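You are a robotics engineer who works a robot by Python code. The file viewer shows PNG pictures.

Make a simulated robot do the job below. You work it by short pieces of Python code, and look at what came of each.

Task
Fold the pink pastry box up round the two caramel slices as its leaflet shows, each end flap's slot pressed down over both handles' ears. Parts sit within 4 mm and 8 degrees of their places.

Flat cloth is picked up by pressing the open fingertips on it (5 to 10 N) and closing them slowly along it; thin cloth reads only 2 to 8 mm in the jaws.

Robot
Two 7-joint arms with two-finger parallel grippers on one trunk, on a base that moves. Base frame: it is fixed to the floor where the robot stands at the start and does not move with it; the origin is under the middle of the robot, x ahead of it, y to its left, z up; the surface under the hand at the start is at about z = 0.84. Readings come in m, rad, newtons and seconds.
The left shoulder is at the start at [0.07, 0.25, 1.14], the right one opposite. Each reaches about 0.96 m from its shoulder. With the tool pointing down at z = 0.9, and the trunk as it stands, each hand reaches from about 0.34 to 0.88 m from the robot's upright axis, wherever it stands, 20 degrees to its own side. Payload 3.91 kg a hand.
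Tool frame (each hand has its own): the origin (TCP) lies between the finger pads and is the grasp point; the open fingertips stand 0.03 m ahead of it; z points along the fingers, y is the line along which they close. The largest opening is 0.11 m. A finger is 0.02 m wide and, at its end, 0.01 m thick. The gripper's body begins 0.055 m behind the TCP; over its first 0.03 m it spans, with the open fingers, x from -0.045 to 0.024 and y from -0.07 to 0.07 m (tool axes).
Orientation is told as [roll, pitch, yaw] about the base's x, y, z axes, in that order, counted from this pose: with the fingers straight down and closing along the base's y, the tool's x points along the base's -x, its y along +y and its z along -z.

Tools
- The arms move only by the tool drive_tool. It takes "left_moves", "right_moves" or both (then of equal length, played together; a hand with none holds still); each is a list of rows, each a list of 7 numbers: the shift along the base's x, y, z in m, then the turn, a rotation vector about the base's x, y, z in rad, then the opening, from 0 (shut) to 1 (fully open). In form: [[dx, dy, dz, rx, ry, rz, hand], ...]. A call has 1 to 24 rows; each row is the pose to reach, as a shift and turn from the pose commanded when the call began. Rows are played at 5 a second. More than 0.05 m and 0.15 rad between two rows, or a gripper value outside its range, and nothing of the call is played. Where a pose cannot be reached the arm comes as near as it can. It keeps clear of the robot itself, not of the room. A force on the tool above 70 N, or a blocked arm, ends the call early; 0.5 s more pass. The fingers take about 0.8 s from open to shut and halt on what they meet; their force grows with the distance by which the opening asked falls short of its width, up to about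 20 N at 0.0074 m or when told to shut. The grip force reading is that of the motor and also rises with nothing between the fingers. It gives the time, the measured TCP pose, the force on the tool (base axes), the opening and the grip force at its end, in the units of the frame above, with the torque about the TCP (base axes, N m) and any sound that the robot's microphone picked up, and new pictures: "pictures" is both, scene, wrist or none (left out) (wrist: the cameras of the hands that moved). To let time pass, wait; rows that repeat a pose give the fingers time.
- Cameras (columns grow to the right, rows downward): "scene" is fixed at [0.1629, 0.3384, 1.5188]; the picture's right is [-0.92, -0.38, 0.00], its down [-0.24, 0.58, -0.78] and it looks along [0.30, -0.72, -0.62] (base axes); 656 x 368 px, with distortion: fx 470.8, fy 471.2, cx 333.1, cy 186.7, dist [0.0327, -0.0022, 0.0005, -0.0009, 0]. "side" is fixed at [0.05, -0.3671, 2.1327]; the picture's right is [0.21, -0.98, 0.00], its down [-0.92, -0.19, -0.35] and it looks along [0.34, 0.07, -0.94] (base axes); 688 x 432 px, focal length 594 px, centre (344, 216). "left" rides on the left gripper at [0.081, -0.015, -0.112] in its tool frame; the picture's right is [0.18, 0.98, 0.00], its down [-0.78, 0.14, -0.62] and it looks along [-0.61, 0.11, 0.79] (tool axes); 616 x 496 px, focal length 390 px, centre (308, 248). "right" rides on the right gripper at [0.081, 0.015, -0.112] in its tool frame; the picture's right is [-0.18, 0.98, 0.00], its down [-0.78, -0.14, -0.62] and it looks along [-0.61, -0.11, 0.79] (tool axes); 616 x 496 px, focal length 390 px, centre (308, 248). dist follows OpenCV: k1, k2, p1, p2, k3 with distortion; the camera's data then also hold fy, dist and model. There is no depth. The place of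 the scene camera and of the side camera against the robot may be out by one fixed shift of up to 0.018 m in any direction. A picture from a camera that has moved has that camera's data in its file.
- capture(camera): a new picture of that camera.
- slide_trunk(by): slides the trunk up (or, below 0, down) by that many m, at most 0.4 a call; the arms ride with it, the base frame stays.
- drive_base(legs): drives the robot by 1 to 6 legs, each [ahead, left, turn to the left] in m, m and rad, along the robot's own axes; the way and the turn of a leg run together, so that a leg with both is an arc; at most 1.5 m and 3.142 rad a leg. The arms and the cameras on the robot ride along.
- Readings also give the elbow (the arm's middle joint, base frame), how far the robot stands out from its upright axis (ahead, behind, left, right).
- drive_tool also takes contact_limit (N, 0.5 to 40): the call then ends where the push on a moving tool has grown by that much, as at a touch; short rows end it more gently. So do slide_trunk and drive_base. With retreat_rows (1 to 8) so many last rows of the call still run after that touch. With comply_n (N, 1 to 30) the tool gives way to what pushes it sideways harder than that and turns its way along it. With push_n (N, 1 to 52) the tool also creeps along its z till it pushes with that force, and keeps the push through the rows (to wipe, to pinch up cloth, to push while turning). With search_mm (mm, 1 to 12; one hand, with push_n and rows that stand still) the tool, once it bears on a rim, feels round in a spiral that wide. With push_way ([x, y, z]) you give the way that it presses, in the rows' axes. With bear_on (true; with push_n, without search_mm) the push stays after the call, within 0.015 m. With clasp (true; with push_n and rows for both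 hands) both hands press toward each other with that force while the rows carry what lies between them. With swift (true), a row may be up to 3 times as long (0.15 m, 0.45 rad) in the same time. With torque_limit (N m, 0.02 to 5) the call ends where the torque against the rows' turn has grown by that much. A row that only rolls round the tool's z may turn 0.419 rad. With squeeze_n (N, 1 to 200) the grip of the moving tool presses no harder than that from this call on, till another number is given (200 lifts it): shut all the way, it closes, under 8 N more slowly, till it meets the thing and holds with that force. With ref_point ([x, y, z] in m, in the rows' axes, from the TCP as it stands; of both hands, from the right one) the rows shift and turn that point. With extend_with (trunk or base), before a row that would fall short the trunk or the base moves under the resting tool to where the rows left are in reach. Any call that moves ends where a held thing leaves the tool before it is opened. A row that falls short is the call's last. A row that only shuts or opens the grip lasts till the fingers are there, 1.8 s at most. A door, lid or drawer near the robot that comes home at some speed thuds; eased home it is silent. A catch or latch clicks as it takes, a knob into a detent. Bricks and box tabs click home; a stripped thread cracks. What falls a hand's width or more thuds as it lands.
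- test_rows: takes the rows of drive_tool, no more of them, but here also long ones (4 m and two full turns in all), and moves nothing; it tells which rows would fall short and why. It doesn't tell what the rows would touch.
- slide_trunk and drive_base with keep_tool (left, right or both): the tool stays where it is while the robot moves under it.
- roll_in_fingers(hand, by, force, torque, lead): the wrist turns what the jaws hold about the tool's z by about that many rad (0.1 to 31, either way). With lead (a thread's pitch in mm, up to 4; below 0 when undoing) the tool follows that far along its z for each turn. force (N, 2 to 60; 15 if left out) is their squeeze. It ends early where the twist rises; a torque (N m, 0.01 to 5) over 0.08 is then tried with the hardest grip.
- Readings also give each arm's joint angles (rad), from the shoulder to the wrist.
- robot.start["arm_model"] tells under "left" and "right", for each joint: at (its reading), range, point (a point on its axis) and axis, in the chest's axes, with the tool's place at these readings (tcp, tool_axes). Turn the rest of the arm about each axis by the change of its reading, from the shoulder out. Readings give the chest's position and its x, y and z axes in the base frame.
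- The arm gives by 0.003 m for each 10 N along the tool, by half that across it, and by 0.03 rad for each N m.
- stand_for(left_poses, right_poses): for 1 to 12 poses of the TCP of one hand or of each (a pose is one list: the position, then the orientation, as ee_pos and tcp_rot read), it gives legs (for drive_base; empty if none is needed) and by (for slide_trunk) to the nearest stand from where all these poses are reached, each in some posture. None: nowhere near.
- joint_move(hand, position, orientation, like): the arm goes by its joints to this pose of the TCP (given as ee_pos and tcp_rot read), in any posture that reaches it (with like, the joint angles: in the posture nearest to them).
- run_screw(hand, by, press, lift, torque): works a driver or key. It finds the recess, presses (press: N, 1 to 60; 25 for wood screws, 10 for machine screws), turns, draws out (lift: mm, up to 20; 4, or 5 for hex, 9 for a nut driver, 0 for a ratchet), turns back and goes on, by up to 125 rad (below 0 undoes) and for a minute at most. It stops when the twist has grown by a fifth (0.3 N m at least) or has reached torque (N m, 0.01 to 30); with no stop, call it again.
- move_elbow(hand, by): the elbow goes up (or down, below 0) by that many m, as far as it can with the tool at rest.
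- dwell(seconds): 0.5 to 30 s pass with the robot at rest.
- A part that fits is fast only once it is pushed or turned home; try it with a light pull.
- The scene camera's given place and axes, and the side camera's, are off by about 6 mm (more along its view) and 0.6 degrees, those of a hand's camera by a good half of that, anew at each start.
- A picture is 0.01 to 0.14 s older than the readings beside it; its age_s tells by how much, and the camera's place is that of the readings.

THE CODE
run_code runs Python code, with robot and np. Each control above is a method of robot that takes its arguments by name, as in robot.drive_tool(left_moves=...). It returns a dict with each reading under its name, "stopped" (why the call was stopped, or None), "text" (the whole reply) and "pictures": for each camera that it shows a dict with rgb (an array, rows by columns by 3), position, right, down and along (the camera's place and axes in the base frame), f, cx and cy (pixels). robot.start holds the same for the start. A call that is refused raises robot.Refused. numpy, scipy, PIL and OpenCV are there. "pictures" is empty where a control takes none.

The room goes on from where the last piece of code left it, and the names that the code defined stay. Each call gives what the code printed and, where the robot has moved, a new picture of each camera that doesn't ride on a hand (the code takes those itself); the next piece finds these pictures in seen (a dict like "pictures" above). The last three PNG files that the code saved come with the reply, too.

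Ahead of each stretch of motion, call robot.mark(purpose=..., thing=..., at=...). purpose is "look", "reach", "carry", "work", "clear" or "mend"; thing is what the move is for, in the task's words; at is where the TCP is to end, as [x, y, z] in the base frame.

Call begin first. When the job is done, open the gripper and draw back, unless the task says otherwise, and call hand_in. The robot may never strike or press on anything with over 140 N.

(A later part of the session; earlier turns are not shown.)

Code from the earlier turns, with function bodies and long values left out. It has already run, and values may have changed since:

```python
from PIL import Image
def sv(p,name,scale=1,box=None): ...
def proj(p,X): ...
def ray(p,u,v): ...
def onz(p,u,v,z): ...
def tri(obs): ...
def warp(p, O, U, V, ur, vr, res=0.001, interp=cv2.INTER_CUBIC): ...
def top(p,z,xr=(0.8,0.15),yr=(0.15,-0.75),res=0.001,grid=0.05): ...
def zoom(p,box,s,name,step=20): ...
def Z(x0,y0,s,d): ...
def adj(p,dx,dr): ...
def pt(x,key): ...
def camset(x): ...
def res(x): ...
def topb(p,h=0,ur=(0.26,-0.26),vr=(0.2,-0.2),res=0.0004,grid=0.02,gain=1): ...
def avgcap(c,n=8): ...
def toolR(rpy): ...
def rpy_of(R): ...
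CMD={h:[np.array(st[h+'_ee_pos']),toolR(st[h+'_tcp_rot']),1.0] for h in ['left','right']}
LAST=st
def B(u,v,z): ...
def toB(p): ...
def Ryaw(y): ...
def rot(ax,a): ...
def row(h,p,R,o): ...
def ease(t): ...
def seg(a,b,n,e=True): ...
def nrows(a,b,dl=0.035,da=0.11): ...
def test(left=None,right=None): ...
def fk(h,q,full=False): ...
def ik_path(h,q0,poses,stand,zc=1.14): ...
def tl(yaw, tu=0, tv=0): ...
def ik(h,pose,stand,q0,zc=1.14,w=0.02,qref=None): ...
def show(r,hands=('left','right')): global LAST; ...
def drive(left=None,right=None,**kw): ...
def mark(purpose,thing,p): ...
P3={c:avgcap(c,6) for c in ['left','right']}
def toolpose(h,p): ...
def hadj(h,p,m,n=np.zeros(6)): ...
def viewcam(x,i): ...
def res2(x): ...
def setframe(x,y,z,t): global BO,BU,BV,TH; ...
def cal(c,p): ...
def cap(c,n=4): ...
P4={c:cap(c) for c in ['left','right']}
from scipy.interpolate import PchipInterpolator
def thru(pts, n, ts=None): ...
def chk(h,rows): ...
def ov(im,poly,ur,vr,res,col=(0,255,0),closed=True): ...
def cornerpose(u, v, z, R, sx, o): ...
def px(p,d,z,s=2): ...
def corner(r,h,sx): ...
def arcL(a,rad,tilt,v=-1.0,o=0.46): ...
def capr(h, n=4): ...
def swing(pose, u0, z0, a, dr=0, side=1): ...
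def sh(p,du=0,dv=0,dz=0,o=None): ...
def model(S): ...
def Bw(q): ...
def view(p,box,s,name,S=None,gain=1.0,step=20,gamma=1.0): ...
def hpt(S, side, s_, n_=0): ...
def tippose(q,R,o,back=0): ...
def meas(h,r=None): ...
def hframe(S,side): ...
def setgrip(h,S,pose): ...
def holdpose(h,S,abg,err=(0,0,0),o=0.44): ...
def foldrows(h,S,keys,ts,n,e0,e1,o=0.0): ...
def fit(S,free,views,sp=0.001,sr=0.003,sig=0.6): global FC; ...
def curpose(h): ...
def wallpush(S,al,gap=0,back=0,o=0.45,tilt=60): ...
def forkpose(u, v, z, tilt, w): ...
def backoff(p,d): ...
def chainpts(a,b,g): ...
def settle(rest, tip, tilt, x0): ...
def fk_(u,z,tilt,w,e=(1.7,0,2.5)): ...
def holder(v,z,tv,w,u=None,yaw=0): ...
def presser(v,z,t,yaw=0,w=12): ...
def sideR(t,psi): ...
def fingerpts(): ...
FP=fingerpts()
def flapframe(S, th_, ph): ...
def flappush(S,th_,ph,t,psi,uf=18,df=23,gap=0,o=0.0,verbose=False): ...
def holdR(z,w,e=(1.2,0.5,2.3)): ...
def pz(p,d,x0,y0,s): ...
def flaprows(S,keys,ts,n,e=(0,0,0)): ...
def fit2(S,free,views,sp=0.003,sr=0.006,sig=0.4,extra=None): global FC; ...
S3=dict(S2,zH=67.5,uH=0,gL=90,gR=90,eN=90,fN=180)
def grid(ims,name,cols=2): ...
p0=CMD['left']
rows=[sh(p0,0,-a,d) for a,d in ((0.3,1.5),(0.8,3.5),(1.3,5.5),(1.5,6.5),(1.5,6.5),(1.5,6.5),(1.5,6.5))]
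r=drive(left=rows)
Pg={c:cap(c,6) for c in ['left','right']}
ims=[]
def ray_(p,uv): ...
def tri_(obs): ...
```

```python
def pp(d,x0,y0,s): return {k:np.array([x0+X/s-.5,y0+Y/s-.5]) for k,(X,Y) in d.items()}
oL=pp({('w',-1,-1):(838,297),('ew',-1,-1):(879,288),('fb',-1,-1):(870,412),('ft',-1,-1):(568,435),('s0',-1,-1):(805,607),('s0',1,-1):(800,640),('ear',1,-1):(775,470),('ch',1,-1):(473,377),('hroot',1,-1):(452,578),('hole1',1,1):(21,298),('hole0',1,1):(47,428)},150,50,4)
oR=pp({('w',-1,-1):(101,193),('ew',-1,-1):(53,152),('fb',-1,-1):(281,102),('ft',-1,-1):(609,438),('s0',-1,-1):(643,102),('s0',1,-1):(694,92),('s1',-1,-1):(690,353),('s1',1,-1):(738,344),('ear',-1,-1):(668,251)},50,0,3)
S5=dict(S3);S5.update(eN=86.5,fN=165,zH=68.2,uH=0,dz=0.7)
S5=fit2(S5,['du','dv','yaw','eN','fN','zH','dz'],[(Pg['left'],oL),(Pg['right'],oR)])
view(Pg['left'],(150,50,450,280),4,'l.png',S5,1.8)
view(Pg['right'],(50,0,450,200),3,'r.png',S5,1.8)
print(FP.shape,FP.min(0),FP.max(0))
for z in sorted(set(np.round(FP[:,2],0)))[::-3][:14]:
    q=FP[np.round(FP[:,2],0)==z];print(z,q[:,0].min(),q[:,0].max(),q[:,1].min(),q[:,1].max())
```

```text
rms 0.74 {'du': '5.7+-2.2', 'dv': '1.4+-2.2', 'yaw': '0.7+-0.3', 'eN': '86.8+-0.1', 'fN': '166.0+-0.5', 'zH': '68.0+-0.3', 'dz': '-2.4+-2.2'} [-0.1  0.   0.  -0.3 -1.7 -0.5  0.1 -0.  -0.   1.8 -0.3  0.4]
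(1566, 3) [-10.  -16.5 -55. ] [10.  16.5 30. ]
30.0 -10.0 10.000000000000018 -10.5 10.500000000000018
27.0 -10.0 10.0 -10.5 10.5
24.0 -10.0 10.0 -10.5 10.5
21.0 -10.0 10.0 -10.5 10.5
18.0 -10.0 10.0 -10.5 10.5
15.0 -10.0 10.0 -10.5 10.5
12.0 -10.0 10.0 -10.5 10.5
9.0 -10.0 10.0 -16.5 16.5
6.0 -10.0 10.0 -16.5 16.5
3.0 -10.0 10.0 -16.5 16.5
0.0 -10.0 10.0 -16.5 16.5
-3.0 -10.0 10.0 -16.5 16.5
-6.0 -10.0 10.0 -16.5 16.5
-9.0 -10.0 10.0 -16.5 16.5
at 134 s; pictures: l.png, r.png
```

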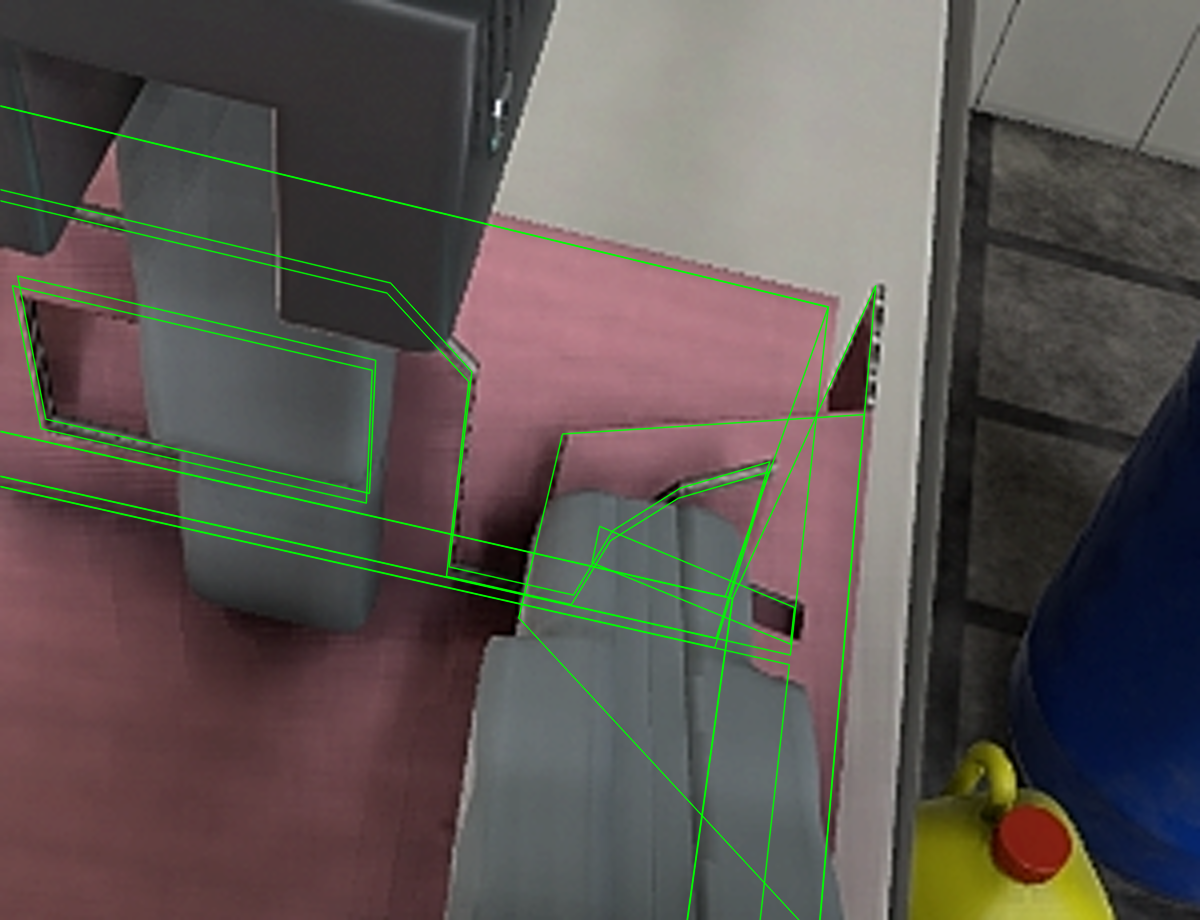

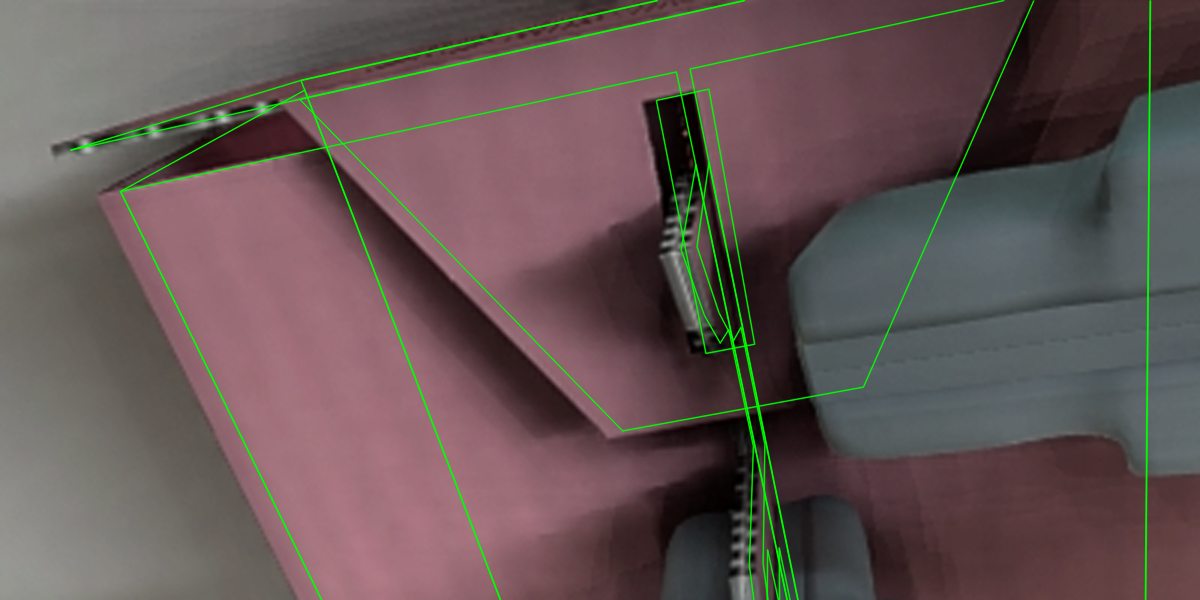

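```python
CMD['left']=[np.array(LAST['left_ee_pos']),toolR(LAST['left_tcp_rot']),0.0]
R0L=CMD['left'][1].copy()
def astride(u,v,z,rho,w,R0=None):
    R0=R0L if R0 is None else R0
    a=np.radians(rho);x,y,zz=R0.T
    R=np.c_[x*np.cos(a)+y*np.sin(a),y*np.cos(a)-x*np.sin(a),zz]
    return [B(u,v,z)-R@np.array([-0.010,-w/2000,0.030]),R,w/110]
c0=toB(CMD['left'][0]+R0L@np.array([-0.010,0,0.030]));print(c0)
keys=np.array([(*c0,0,0),(23.3,-50.5,79.3,3,12),(23,-54,78,9,26),(23,-54,74.5,16,26),(22.5,-49,73.3,16,26),(22.5,-45.8,72.8,16,26)])
f=PchipInterpolator([0,0.2,0.42,0.64,0.85,1],keys)
rows=[astride(*f(t)) for t in np.linspace(0,1,15)[1:]]
for q in rows:
    w=q[2]*0.11;print(toB(q[0]).round(1),'near corner',toB(q[0]+q[1]@np.array([-0.01,w/2,0.03])).round(1),round(w*1000,1))
print(chk('left',rows),test(rows))
```

```text
[ 21.4005 -47.1345  80.0256]
[ 46.9 -52.8  99.3] near corner [ 22.  -52.5  79.8] 4.2
[ 47.5 -56.4  99. ] near corner [ 22.4 -58.   79.3] 8.5
[ 47.5 -60.   98.4] near corner [ 22.4 -63.6  78.6] 12.9
[ 47.3 -64.6  97.7] near corner [ 22.  -70.8  77.4] 18.7
[ 47.1 -68.9  96.6] near corner [ 21.9 -77.3  75.7] 24.0
[ 47.2 -70.7  95.4] near corner [ 22.1 -79.7  74. ] 26.0
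[ 47.4 -71.1  93.7] near corner [ 22.5 -79.5  71.8] 26.0
[ 47.6 -71.4  91.6] near corner [ 22.9 -79.3  69.3] 26.0
[ 47.7 -71.5  90.3] near corner [ 23.1 -79.1  67.8] 26.0
[ 47.6 -70.5  89.8] near corner [ 23.  -78.1  67.3] 26.0
[ 47.3 -68.4  89.4] near corner [ 22.7 -75.9  66.9] 26.0
[ 47.2 -66.4  89.1] near corner [ 22.6 -74.   66.6] 26.0
[ 47.2 -64.8  88.9] near corner [ 22.6 -72.4  66.3] 26.0
[ 47.2 -63.3  88.7] near corner [ 22.6 -70.9  66.1] 26.0
[0.005 0.049] every row is in reach
at 134 s; pictures: scene, side
```

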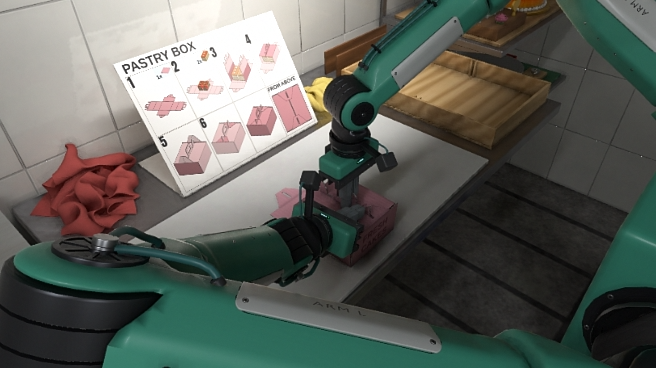

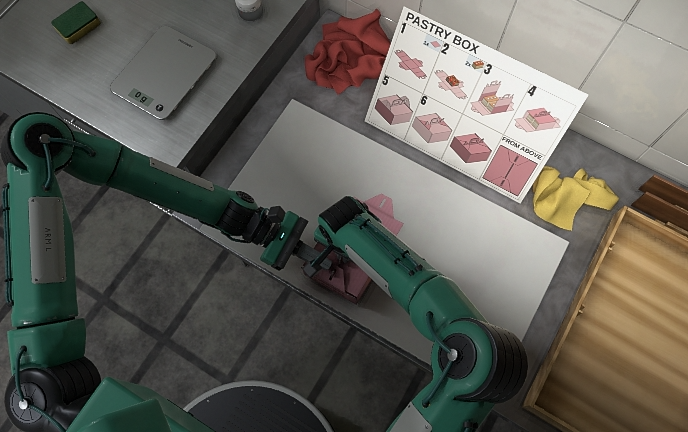

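```python
mark('work','end flap',rows[-1][0])
r=drive(left=rows+[rows[-1]]*2)
show(r,['right'])
Pg={c:cap(c,6) for c in ['left','right']}
view(Pg['left'],(150,50,450,280),4,'l.png',None,1.8)
view(Pg['right'],(50,0,450,200),3,'r.png',None,1.8)
```

```text
t 136.9 stopped: None
left B [ 47.4 -63.4  89.6] z [-0.939  0.086 -0.333] y [ 0.002 -0.967 -0.254] F [-0.58 -1.07  0.6 ] T [-0.029 -0.022 -0.02 ] w 0.026 g 0.4 q [ 1.87  0.73 -2.34  2.04 -2.34 -0.34  0.33]
  > left_mean force: [-0.16, -0.39, 0.43]
  > right_mean force: [0.39, -0.18, 1.03]
  > left joints allow a turn about the tool's z of: [3.665, -2.967]
   left err [ 0.2 -0.1  0.9] [ 0.003 -0.006  0.002]
t 136.9 stopped: None
right B [ 4.6 -8.9 97.8] z [-0.001 -0.001 -1.   ] y [ 1.    -0.005 -0.001] F [-0.63  0.95  1.8 ] T [-0.073  0.004 -0.06 ] w 0.0029 g 19.9 q [ 2.1   0.13 -2.25  1.66  2.13 -1.    1.18]
  > left_mean force: [-0.16, -0.39, 0.43]
  > right_mean force: [0.39, -0.18, 1.03]
  > left joints allow a turn about the tool's z of: [3.665, -2.967]
at 137 s; pictures: scene, side, l.png, r.png
```

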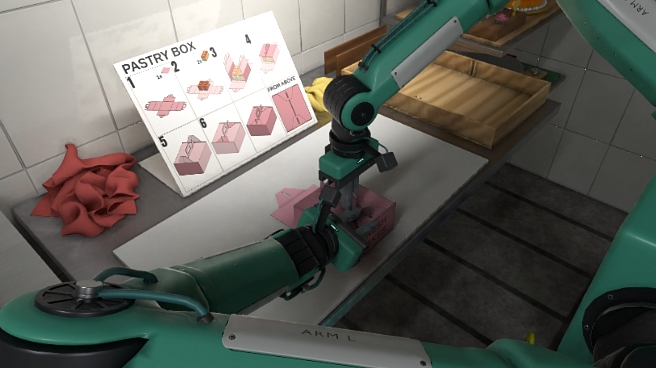

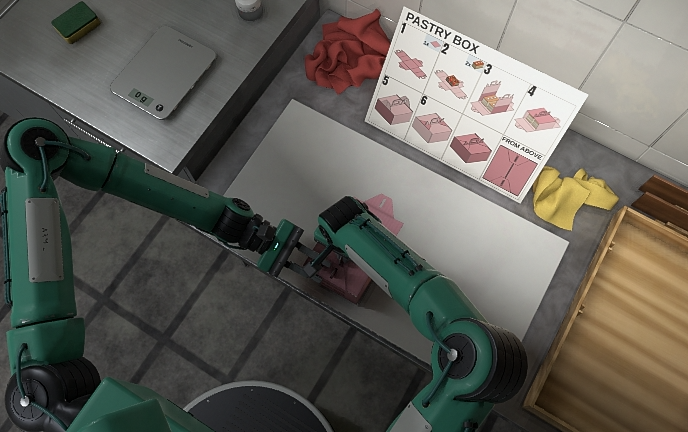

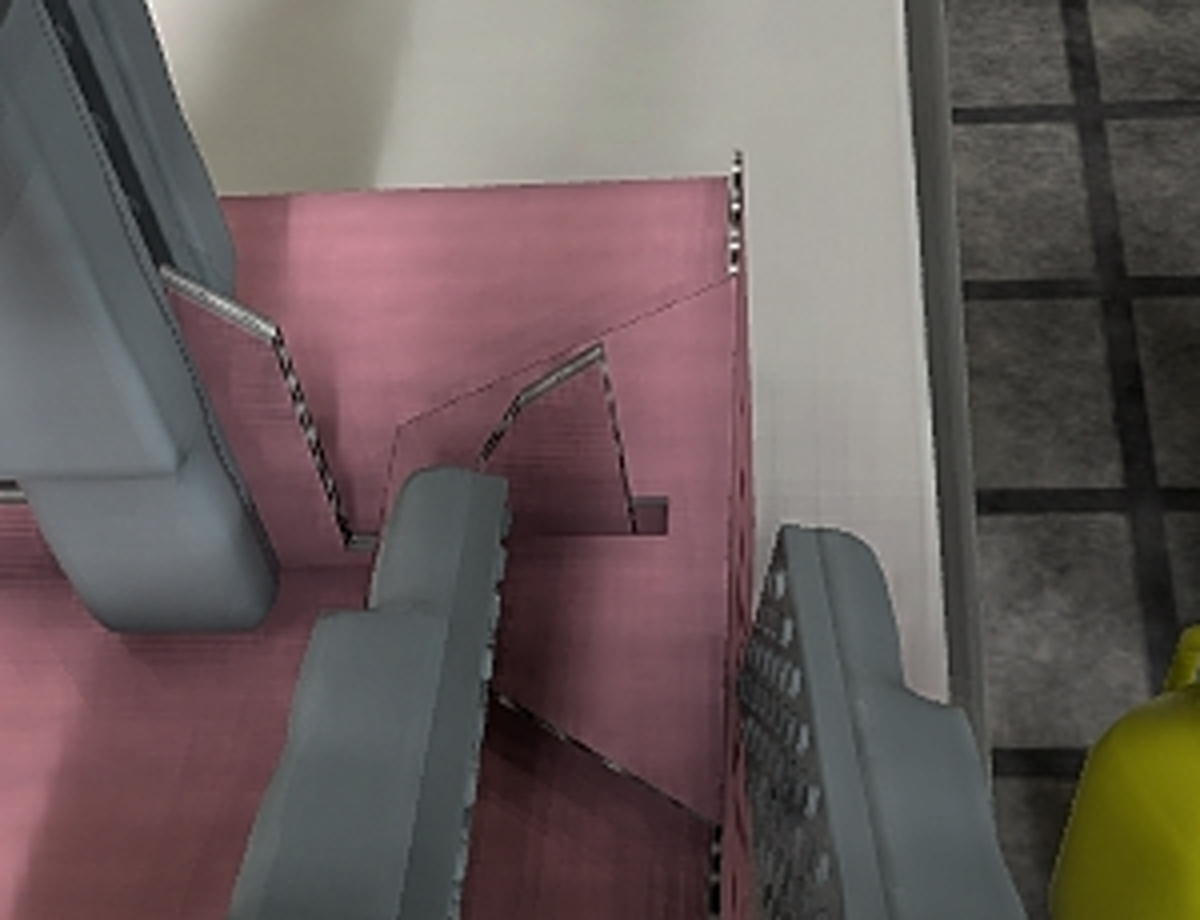

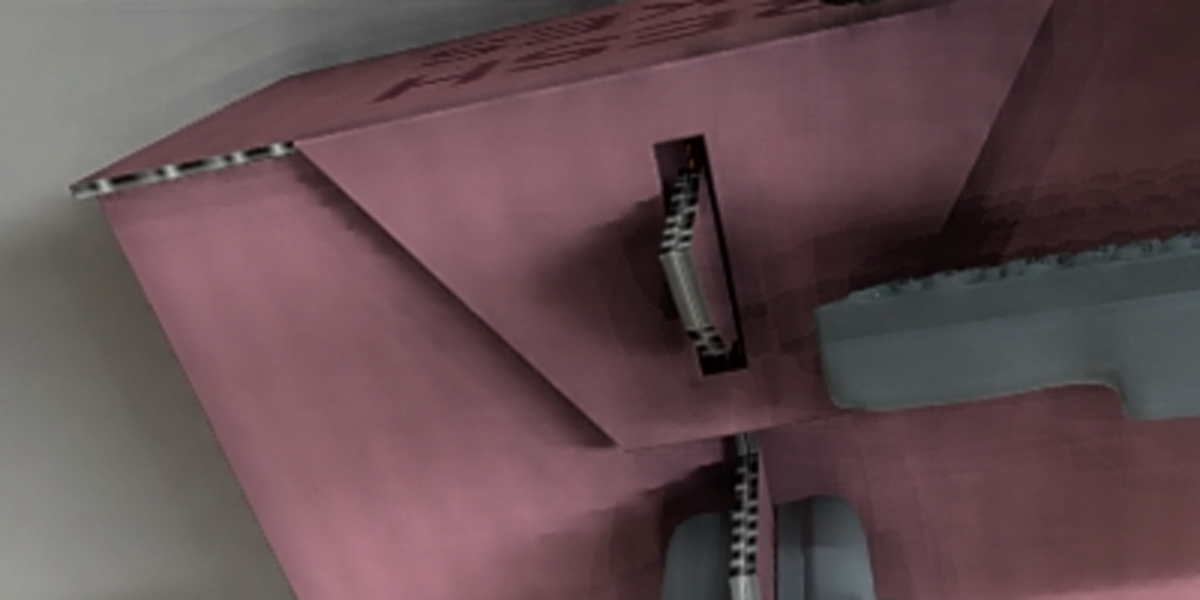

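```python
p0=CMD['left']
dzs=[0.5,1,1.5,2,2.5,3,3.7,4.5,5.5,6.5,7.5,8.5,9.5,9.5,9.5,9.5,9.5,9.5]
rows=[sh(p0,0,0,-d) for d in dzs]
mark('work','end flap',rows[-1][0])
r=drive(left=rows)
show(r,['right'])
Ph={c:cap(c,6) for c in ['left','right']}
view(Ph['left'],(150,50,450,280),4,'l.png',None,1.8)
view(Ph['right'],(50,0,450,200),3,'r.png',None,1.8)
```

```text
t 140.6 stopped: None
left B [ 46.8 -64.3  84.4] z [-0.942  0.089 -0.322] y [ 0.001 -0.963 -0.271] F [ 1.51 -1.78 14.9 ] T [-0.198 -0.334  0.01 ] w 0.0266 g 1.2 q [ 1.84  0.74 -2.33  2.04 -2.34 -0.34  0.3 ]
  > left_mean force: [-1.13, 1.28, 14.59]
  > right_mean force: [1.04, -0.48, -0.13]
  > left joints allow a turn about the tool's z of: [3.665, -2.967]
   left err [-0.4 -1.   5.2] [-0.015 -0.015 -0.001]
t 140.6 stopped: None
right B [ 5.5 -8.3 94.8] z [-0.001 -0.001 -1.   ] y [ 1.    -0.005 -0.001] F [-0.69  1.71 -0.1 ] T [-0.041 -0.028  0.01 ] w 0.0029 g 20.4 q [ 2.09  0.12 -2.25  1.66  2.13 -1.    1.18]
  > left_mean force: [-1.13, 1.28, 14.59]
  > right_mean force: [1.04, -0.48, -0.13]
  > left joints allow a turn about the tool's z of: [3.665, -2.967]
at 141 s; pictures: scene, side, l.png, r.png
```

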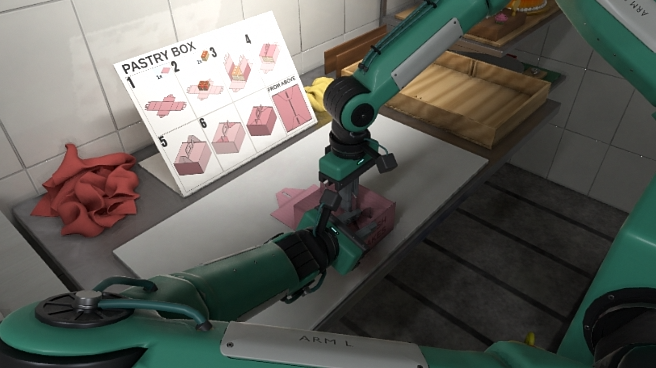

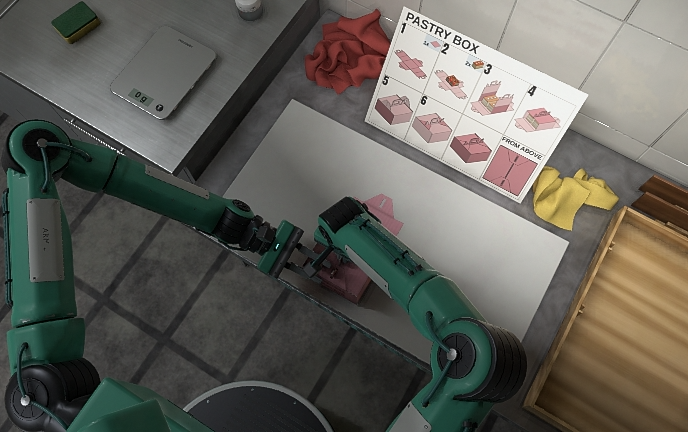

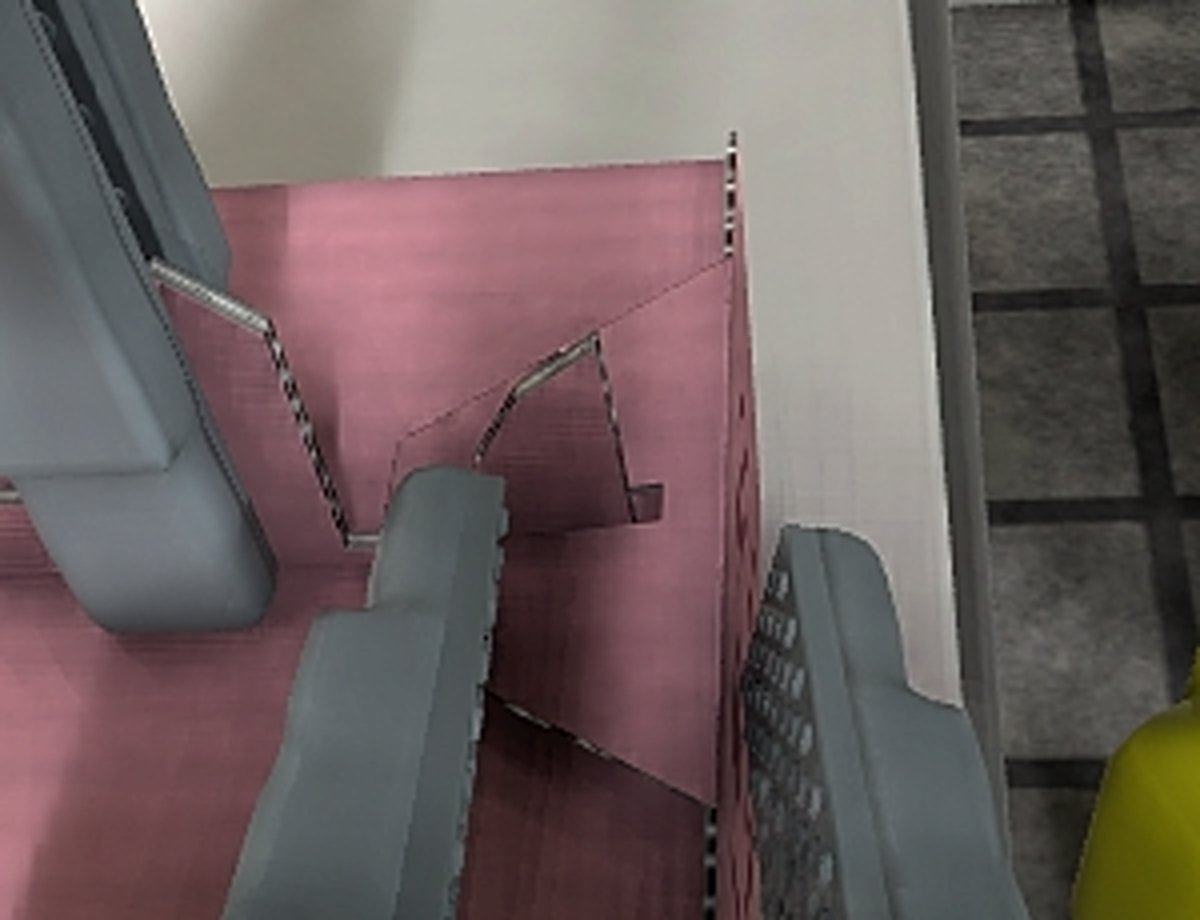

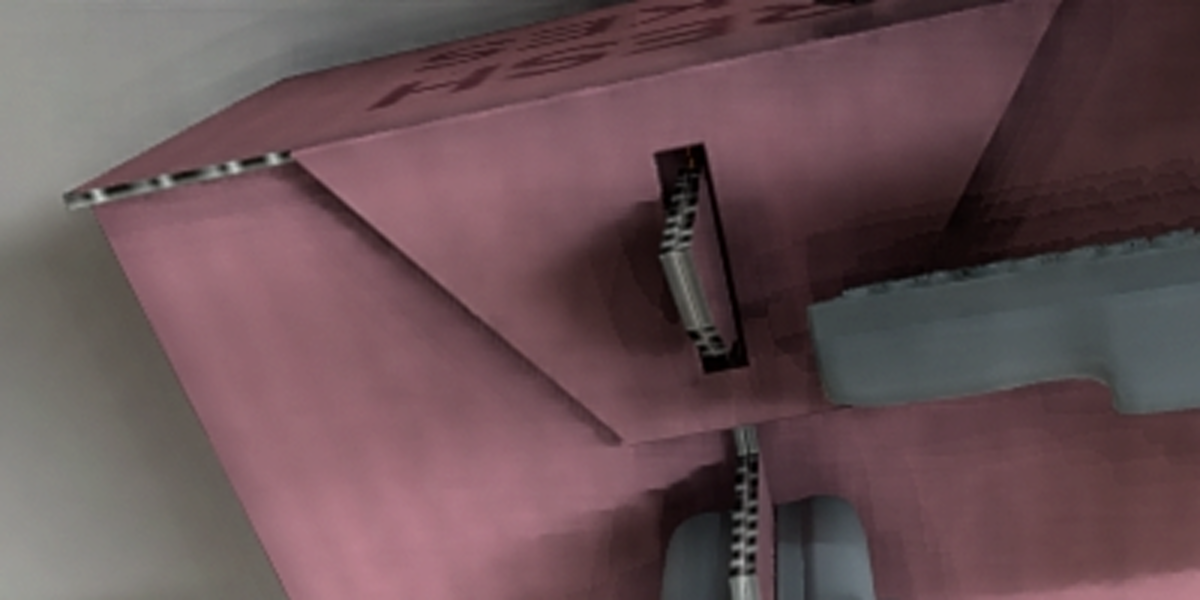

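```python
pl,pr=CMD['left'],CMD['right']
PR0=[pr[0].copy(),pr[1].copy(),pr[2]]
ks=[0.12,0.25,0.38,0.5,0.63,0.76,0.88,1,1,1,1]
L=[sh(pl,0,0,4.5*k) for k in ks];Rr=[sh(pr,0,0,5.0*k) for k in ks]
mark('work','end flap',L[-1][0])
r=drive(left=L,right=Rr)
Pi={c:cap(c,6) for c in ['left','right']}
view(Pi['left'],(150,50,450,280),4,'l.png',None,1.8)
view(Pi['right'],(50,0,450,200),3,'r.png',None,1.8)
```

```text
t 143.5 stopped: None
left B [ 47.3 -63.2  88.9] z [-0.942  0.089 -0.323] y [ 0.001 -0.963 -0.269] F [ 0.47 -0.79 13.4 ] T [-0.185 -0.264  0.02 ] w 0.0265 g 0.6 q [ 1.85  0.73 -2.33  2.04 -2.34 -0.34  0.31]
right B [  4.5  -8.9 100.6] z [-0.001 -0.001 -1.   ] y [ 1.    -0.005 -0.001] F [-0.63  0.32 -8.7 ] T [-0.076 -0.006  0.   ] w 0.0029 g 19.9 q [ 2.1   0.13 -2.24  1.66  2.13 -1.01  1.18]
  > left_mean force: [-0.96, 0.61, 10.71]
  > right_mean force: [-0.3, 0.06, -2.19]
  > left joints allow a turn about the tool's z of: [3.665, -2.967]
  > right joints allow a turn about the tool's z of: [2.094, -4.189]
   left err [0.1 0.2 5.2] [-0.012 -0.014 -0.   ]
   right err [-2.5  0.2 -5. ] [ 0.001 -0.006  0.   ]
at 144 s; pictures: scene, side, l.png, r.png
```

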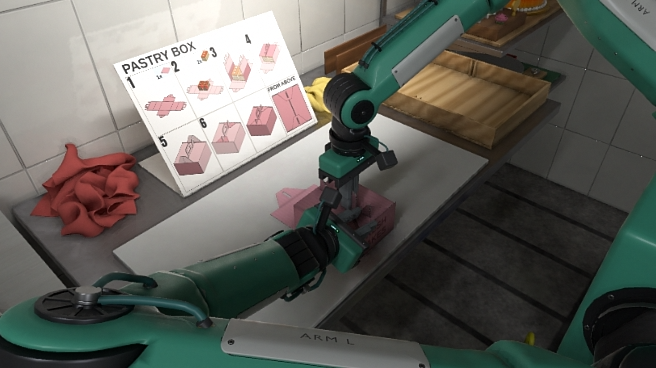

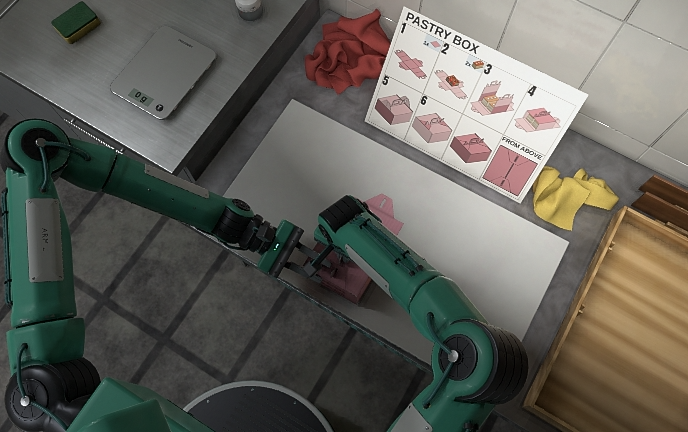

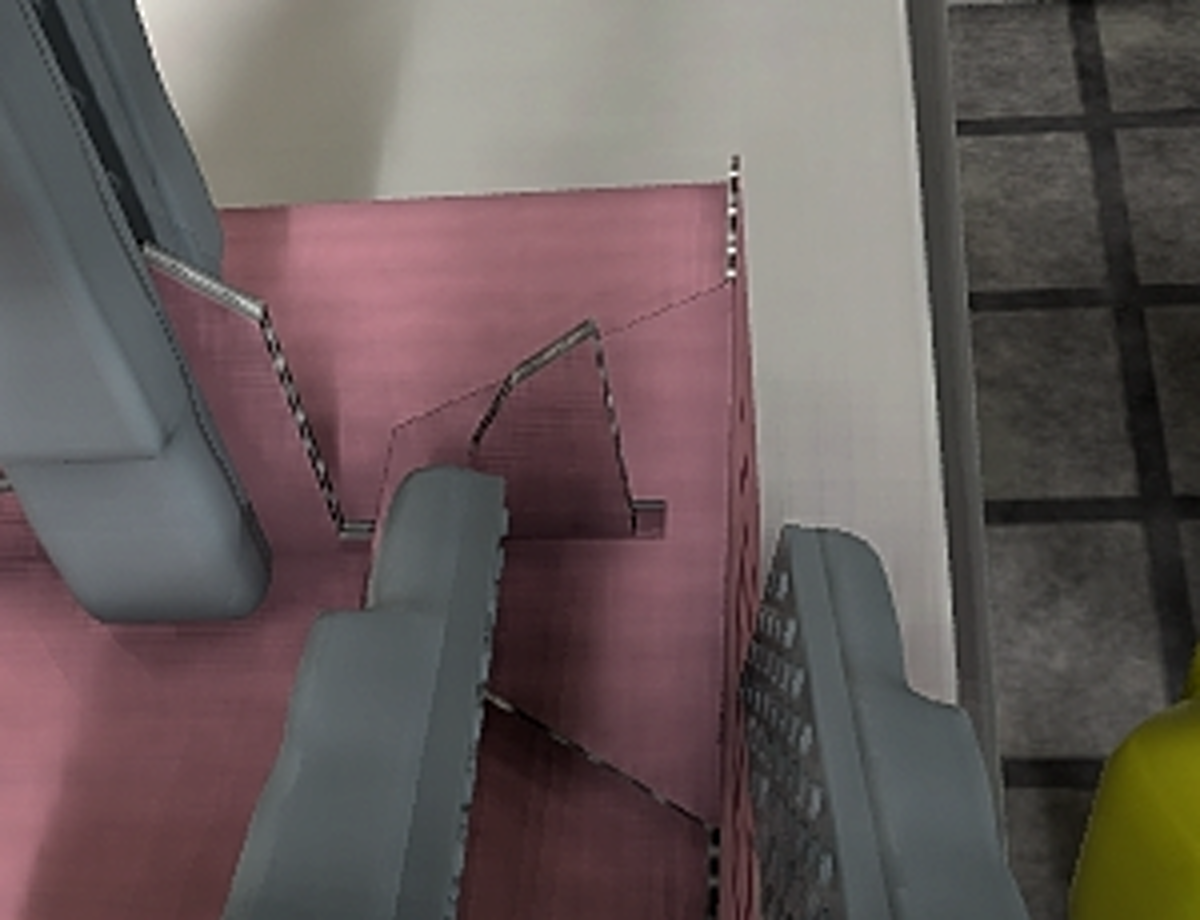

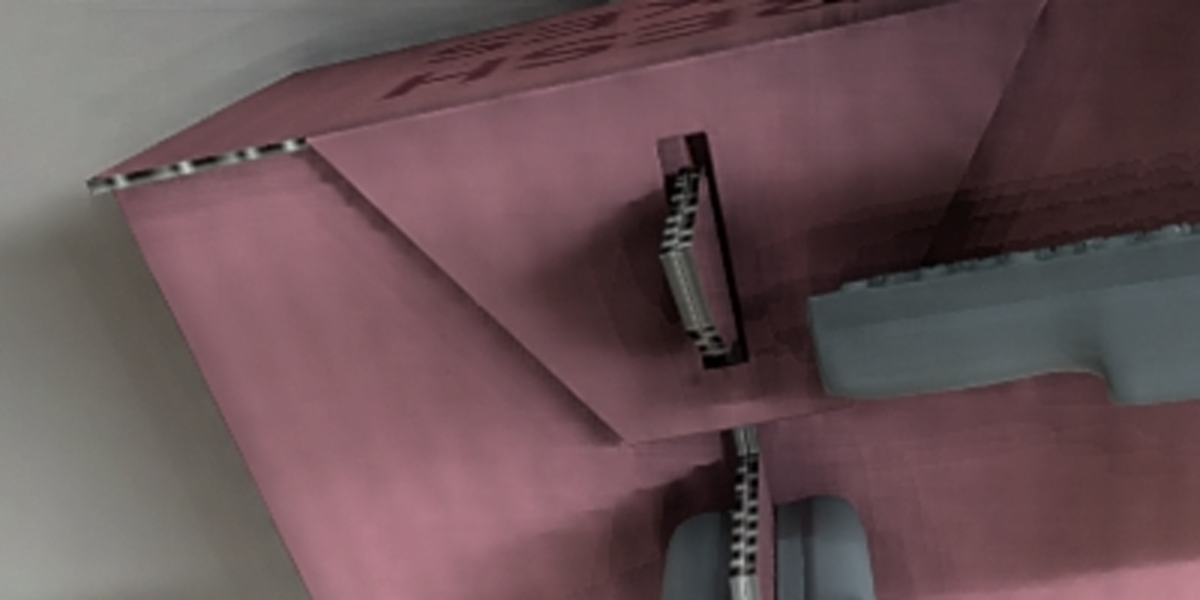

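```python
pl,pr=CMD['left'],CMD['right']
e1=astride(22.5,-47.3,77.3,26,26)
print(toB(e1[0]+e1[1]@np.array([-0.01,0.013,0.03])))
L=seg(pl,e1,8);Rr=seg(pr,PR0,6)
mark('work','end flap',L[-1][0])
r=drive(left=L+[L[-1]]*3,right=Rr)
Pj={c:cap(c,6) for c in ['left','right']}
view(Pj['left'],(150,50,450,280),4,'l.png',None,1.8)
view(Pj['right'],(50,0,450,200),3,'r.png',None,1.8)
```

```text
[ 24.1946 -70.952   66.6364]
t 146.4 stopped: None
left B [ 47.4 -66.3  90.2] z [-0.938  0.086 -0.335] y [ 0.063 -0.909 -0.411] F [-0.38 -0.5   0.3 ] T [ 0.025 -0.019  0.   ] w 0.0262 g 0.3 q [ 1.85  0.74 -2.31  2.05 -2.4  -0.31  0.2 ]
right B [ 4.7 -7.8 97.8] z [-0.001 -0.001 -1.   ] y [ 1.    -0.005 -0.001] F [0.61 1.17 1.3 ] T [-0.086 -0.034  0.04 ] w 0.0029 g 20.2 q [ 2.09  0.13 -2.24  1.66  2.13 -1.01  1.18]
  > left_mean force: [-0.27, 0.13, 0.48]
  > right_mean force: [-0.27, 0.26, 1.19]
  > left joints allow a turn about the tool's z of: [3.491, -3.142]
  > right joints allow a turn about the tool's z of: [2.094, -4.189]
   left err [-0.7 -0.5 -0.4] [-0.001 -0.004  0.   ]
   right err [-2.3  1.2 -2.8] [ 0.001 -0.006  0.   ]
at 146 s; pictures: scene, side, l.png, r.png
```

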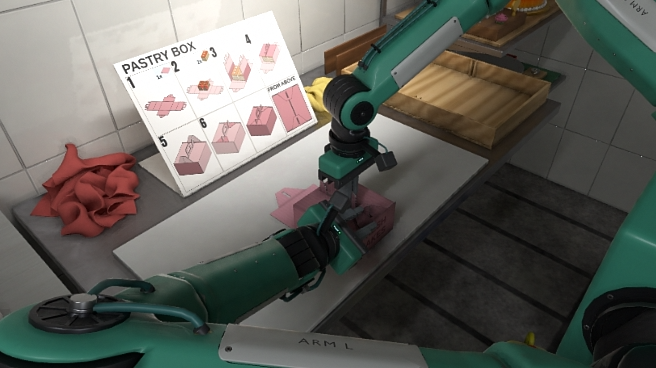

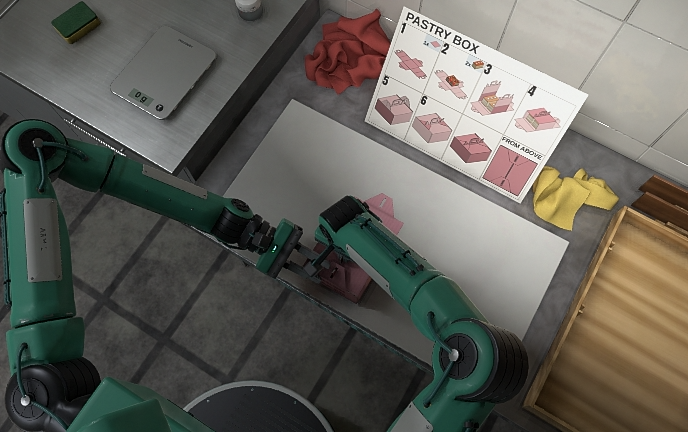

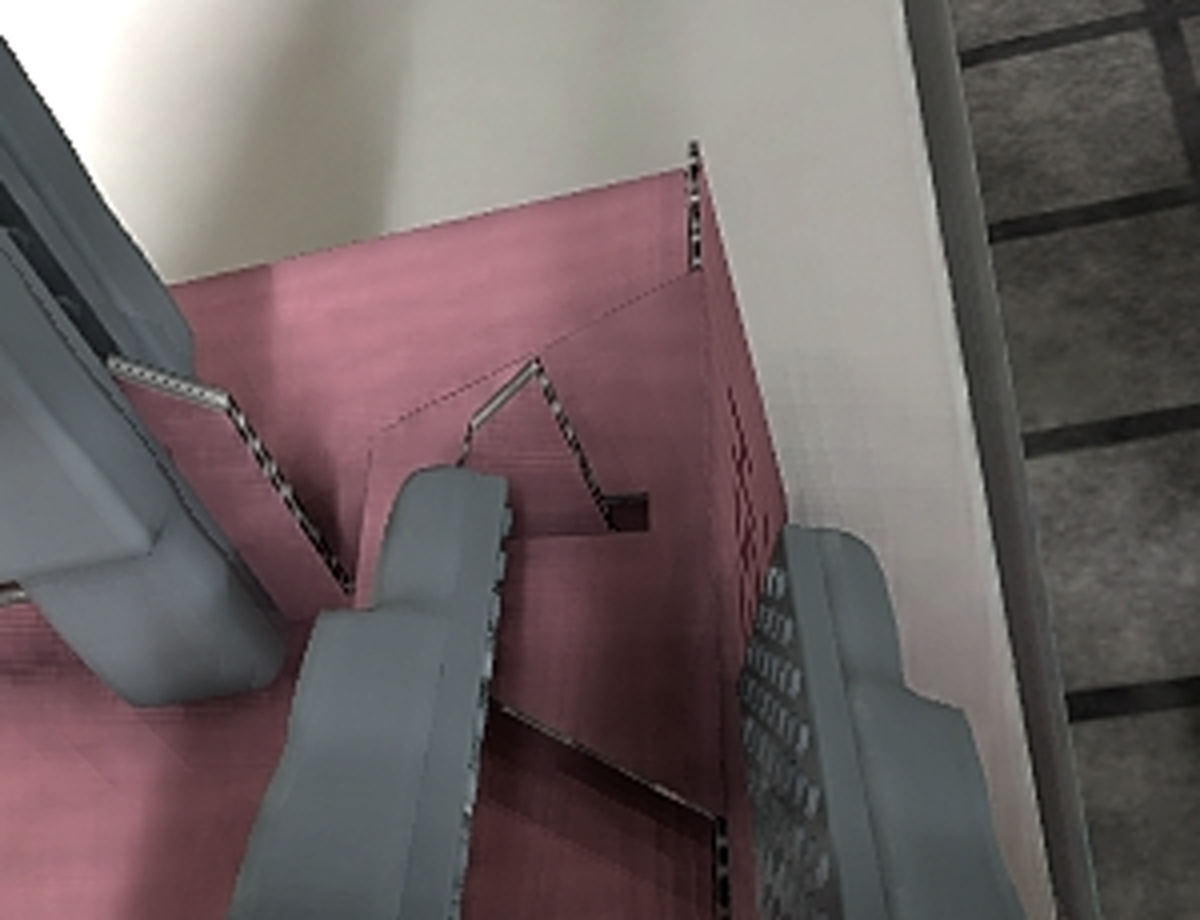

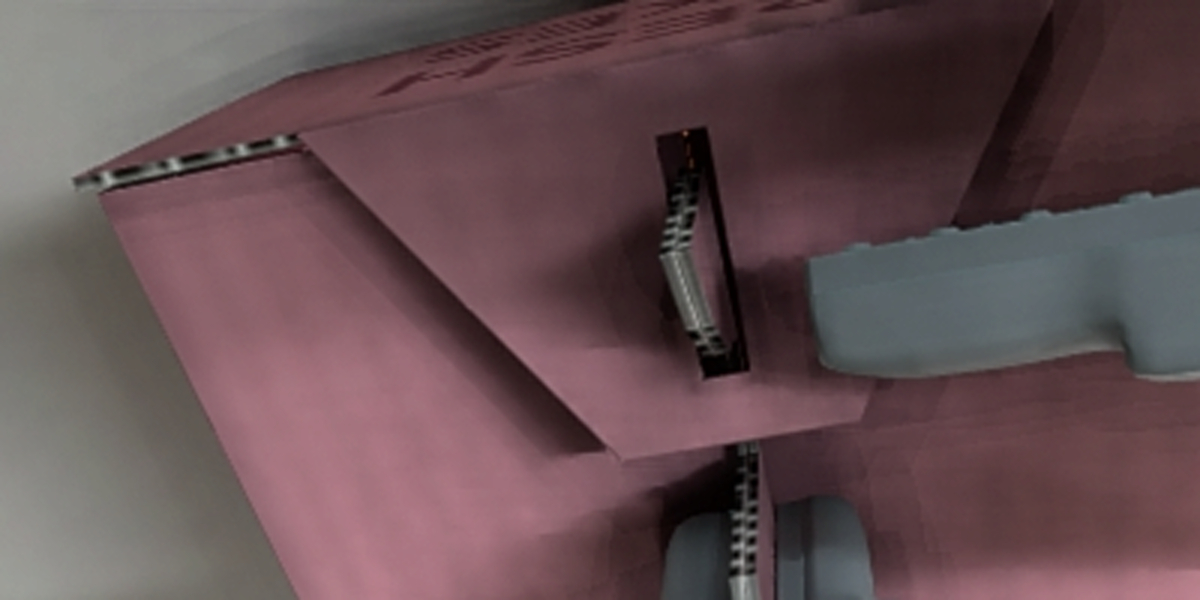

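```python
pl,pr=CMD['left'],CMD['right']
e1=astride(22.5,-45.8,71.3,16,26)
L=seg(pl,e1,6)
Rr=[pr]*6+[sh(pr,0,0,0,o=w/110) for w in (7,12,14)]+[sh(pr,0,0,d,o=14/110) for d in (1.5,3.5,5.5,6,6,6)]
mark('work','end flap',L[-1][0])
r=drive(left=L,right=Rr)
Pk={c:cap(c,6) for c in ['left','right']}
view(Pk['left'],(50,50,450,280),3,'l.png',None,1.8)
view(Pk['right'],(150,0,450,300),4,'r.png',None,1.8)
```

```text
t 149.7 stopped: None
left B [ 48.5 -64.6  87.7] z [-0.937  0.09  -0.338] y [ 0.002 -0.966 -0.26 ] F [-0.22 -0.03  1.4 ] T [-0.026 -0.044 -0.02 ] w 0.0262 g 0.7 q [ 1.87  0.73 -2.35  2.04 -2.33 -0.33  0.32]
right B [  5.7  -6.4 102.3] z [-0.002 -0.004 -1.   ] y [ 1.    -0.005 -0.002] F [ 0.57  0.76 -0.1 ] T [ 0.009 -0.003 -0.03 ] w 0.0144 g 0.1 q [ 2.1   0.13 -2.23  1.66  2.13 -1.02  1.17]
  > left_mean force: [-0.2, -0.01, 1.24]
  > right_mean force: [0.28, -0.05, -0.16]
  > left joints allow a turn about the tool's z of: [3.665, -2.967]
  > right joints allow a turn about the tool's z of: [2.094, -4.189]
   left err [ 1.3 -1.3  0.5] [-0.004  0.     0.003]
   right err [-1.3  2.6 -4.3] [ 0.004 -0.007  0.   ]
at 150 s; pictures: scene, side, l.png, r.png
```

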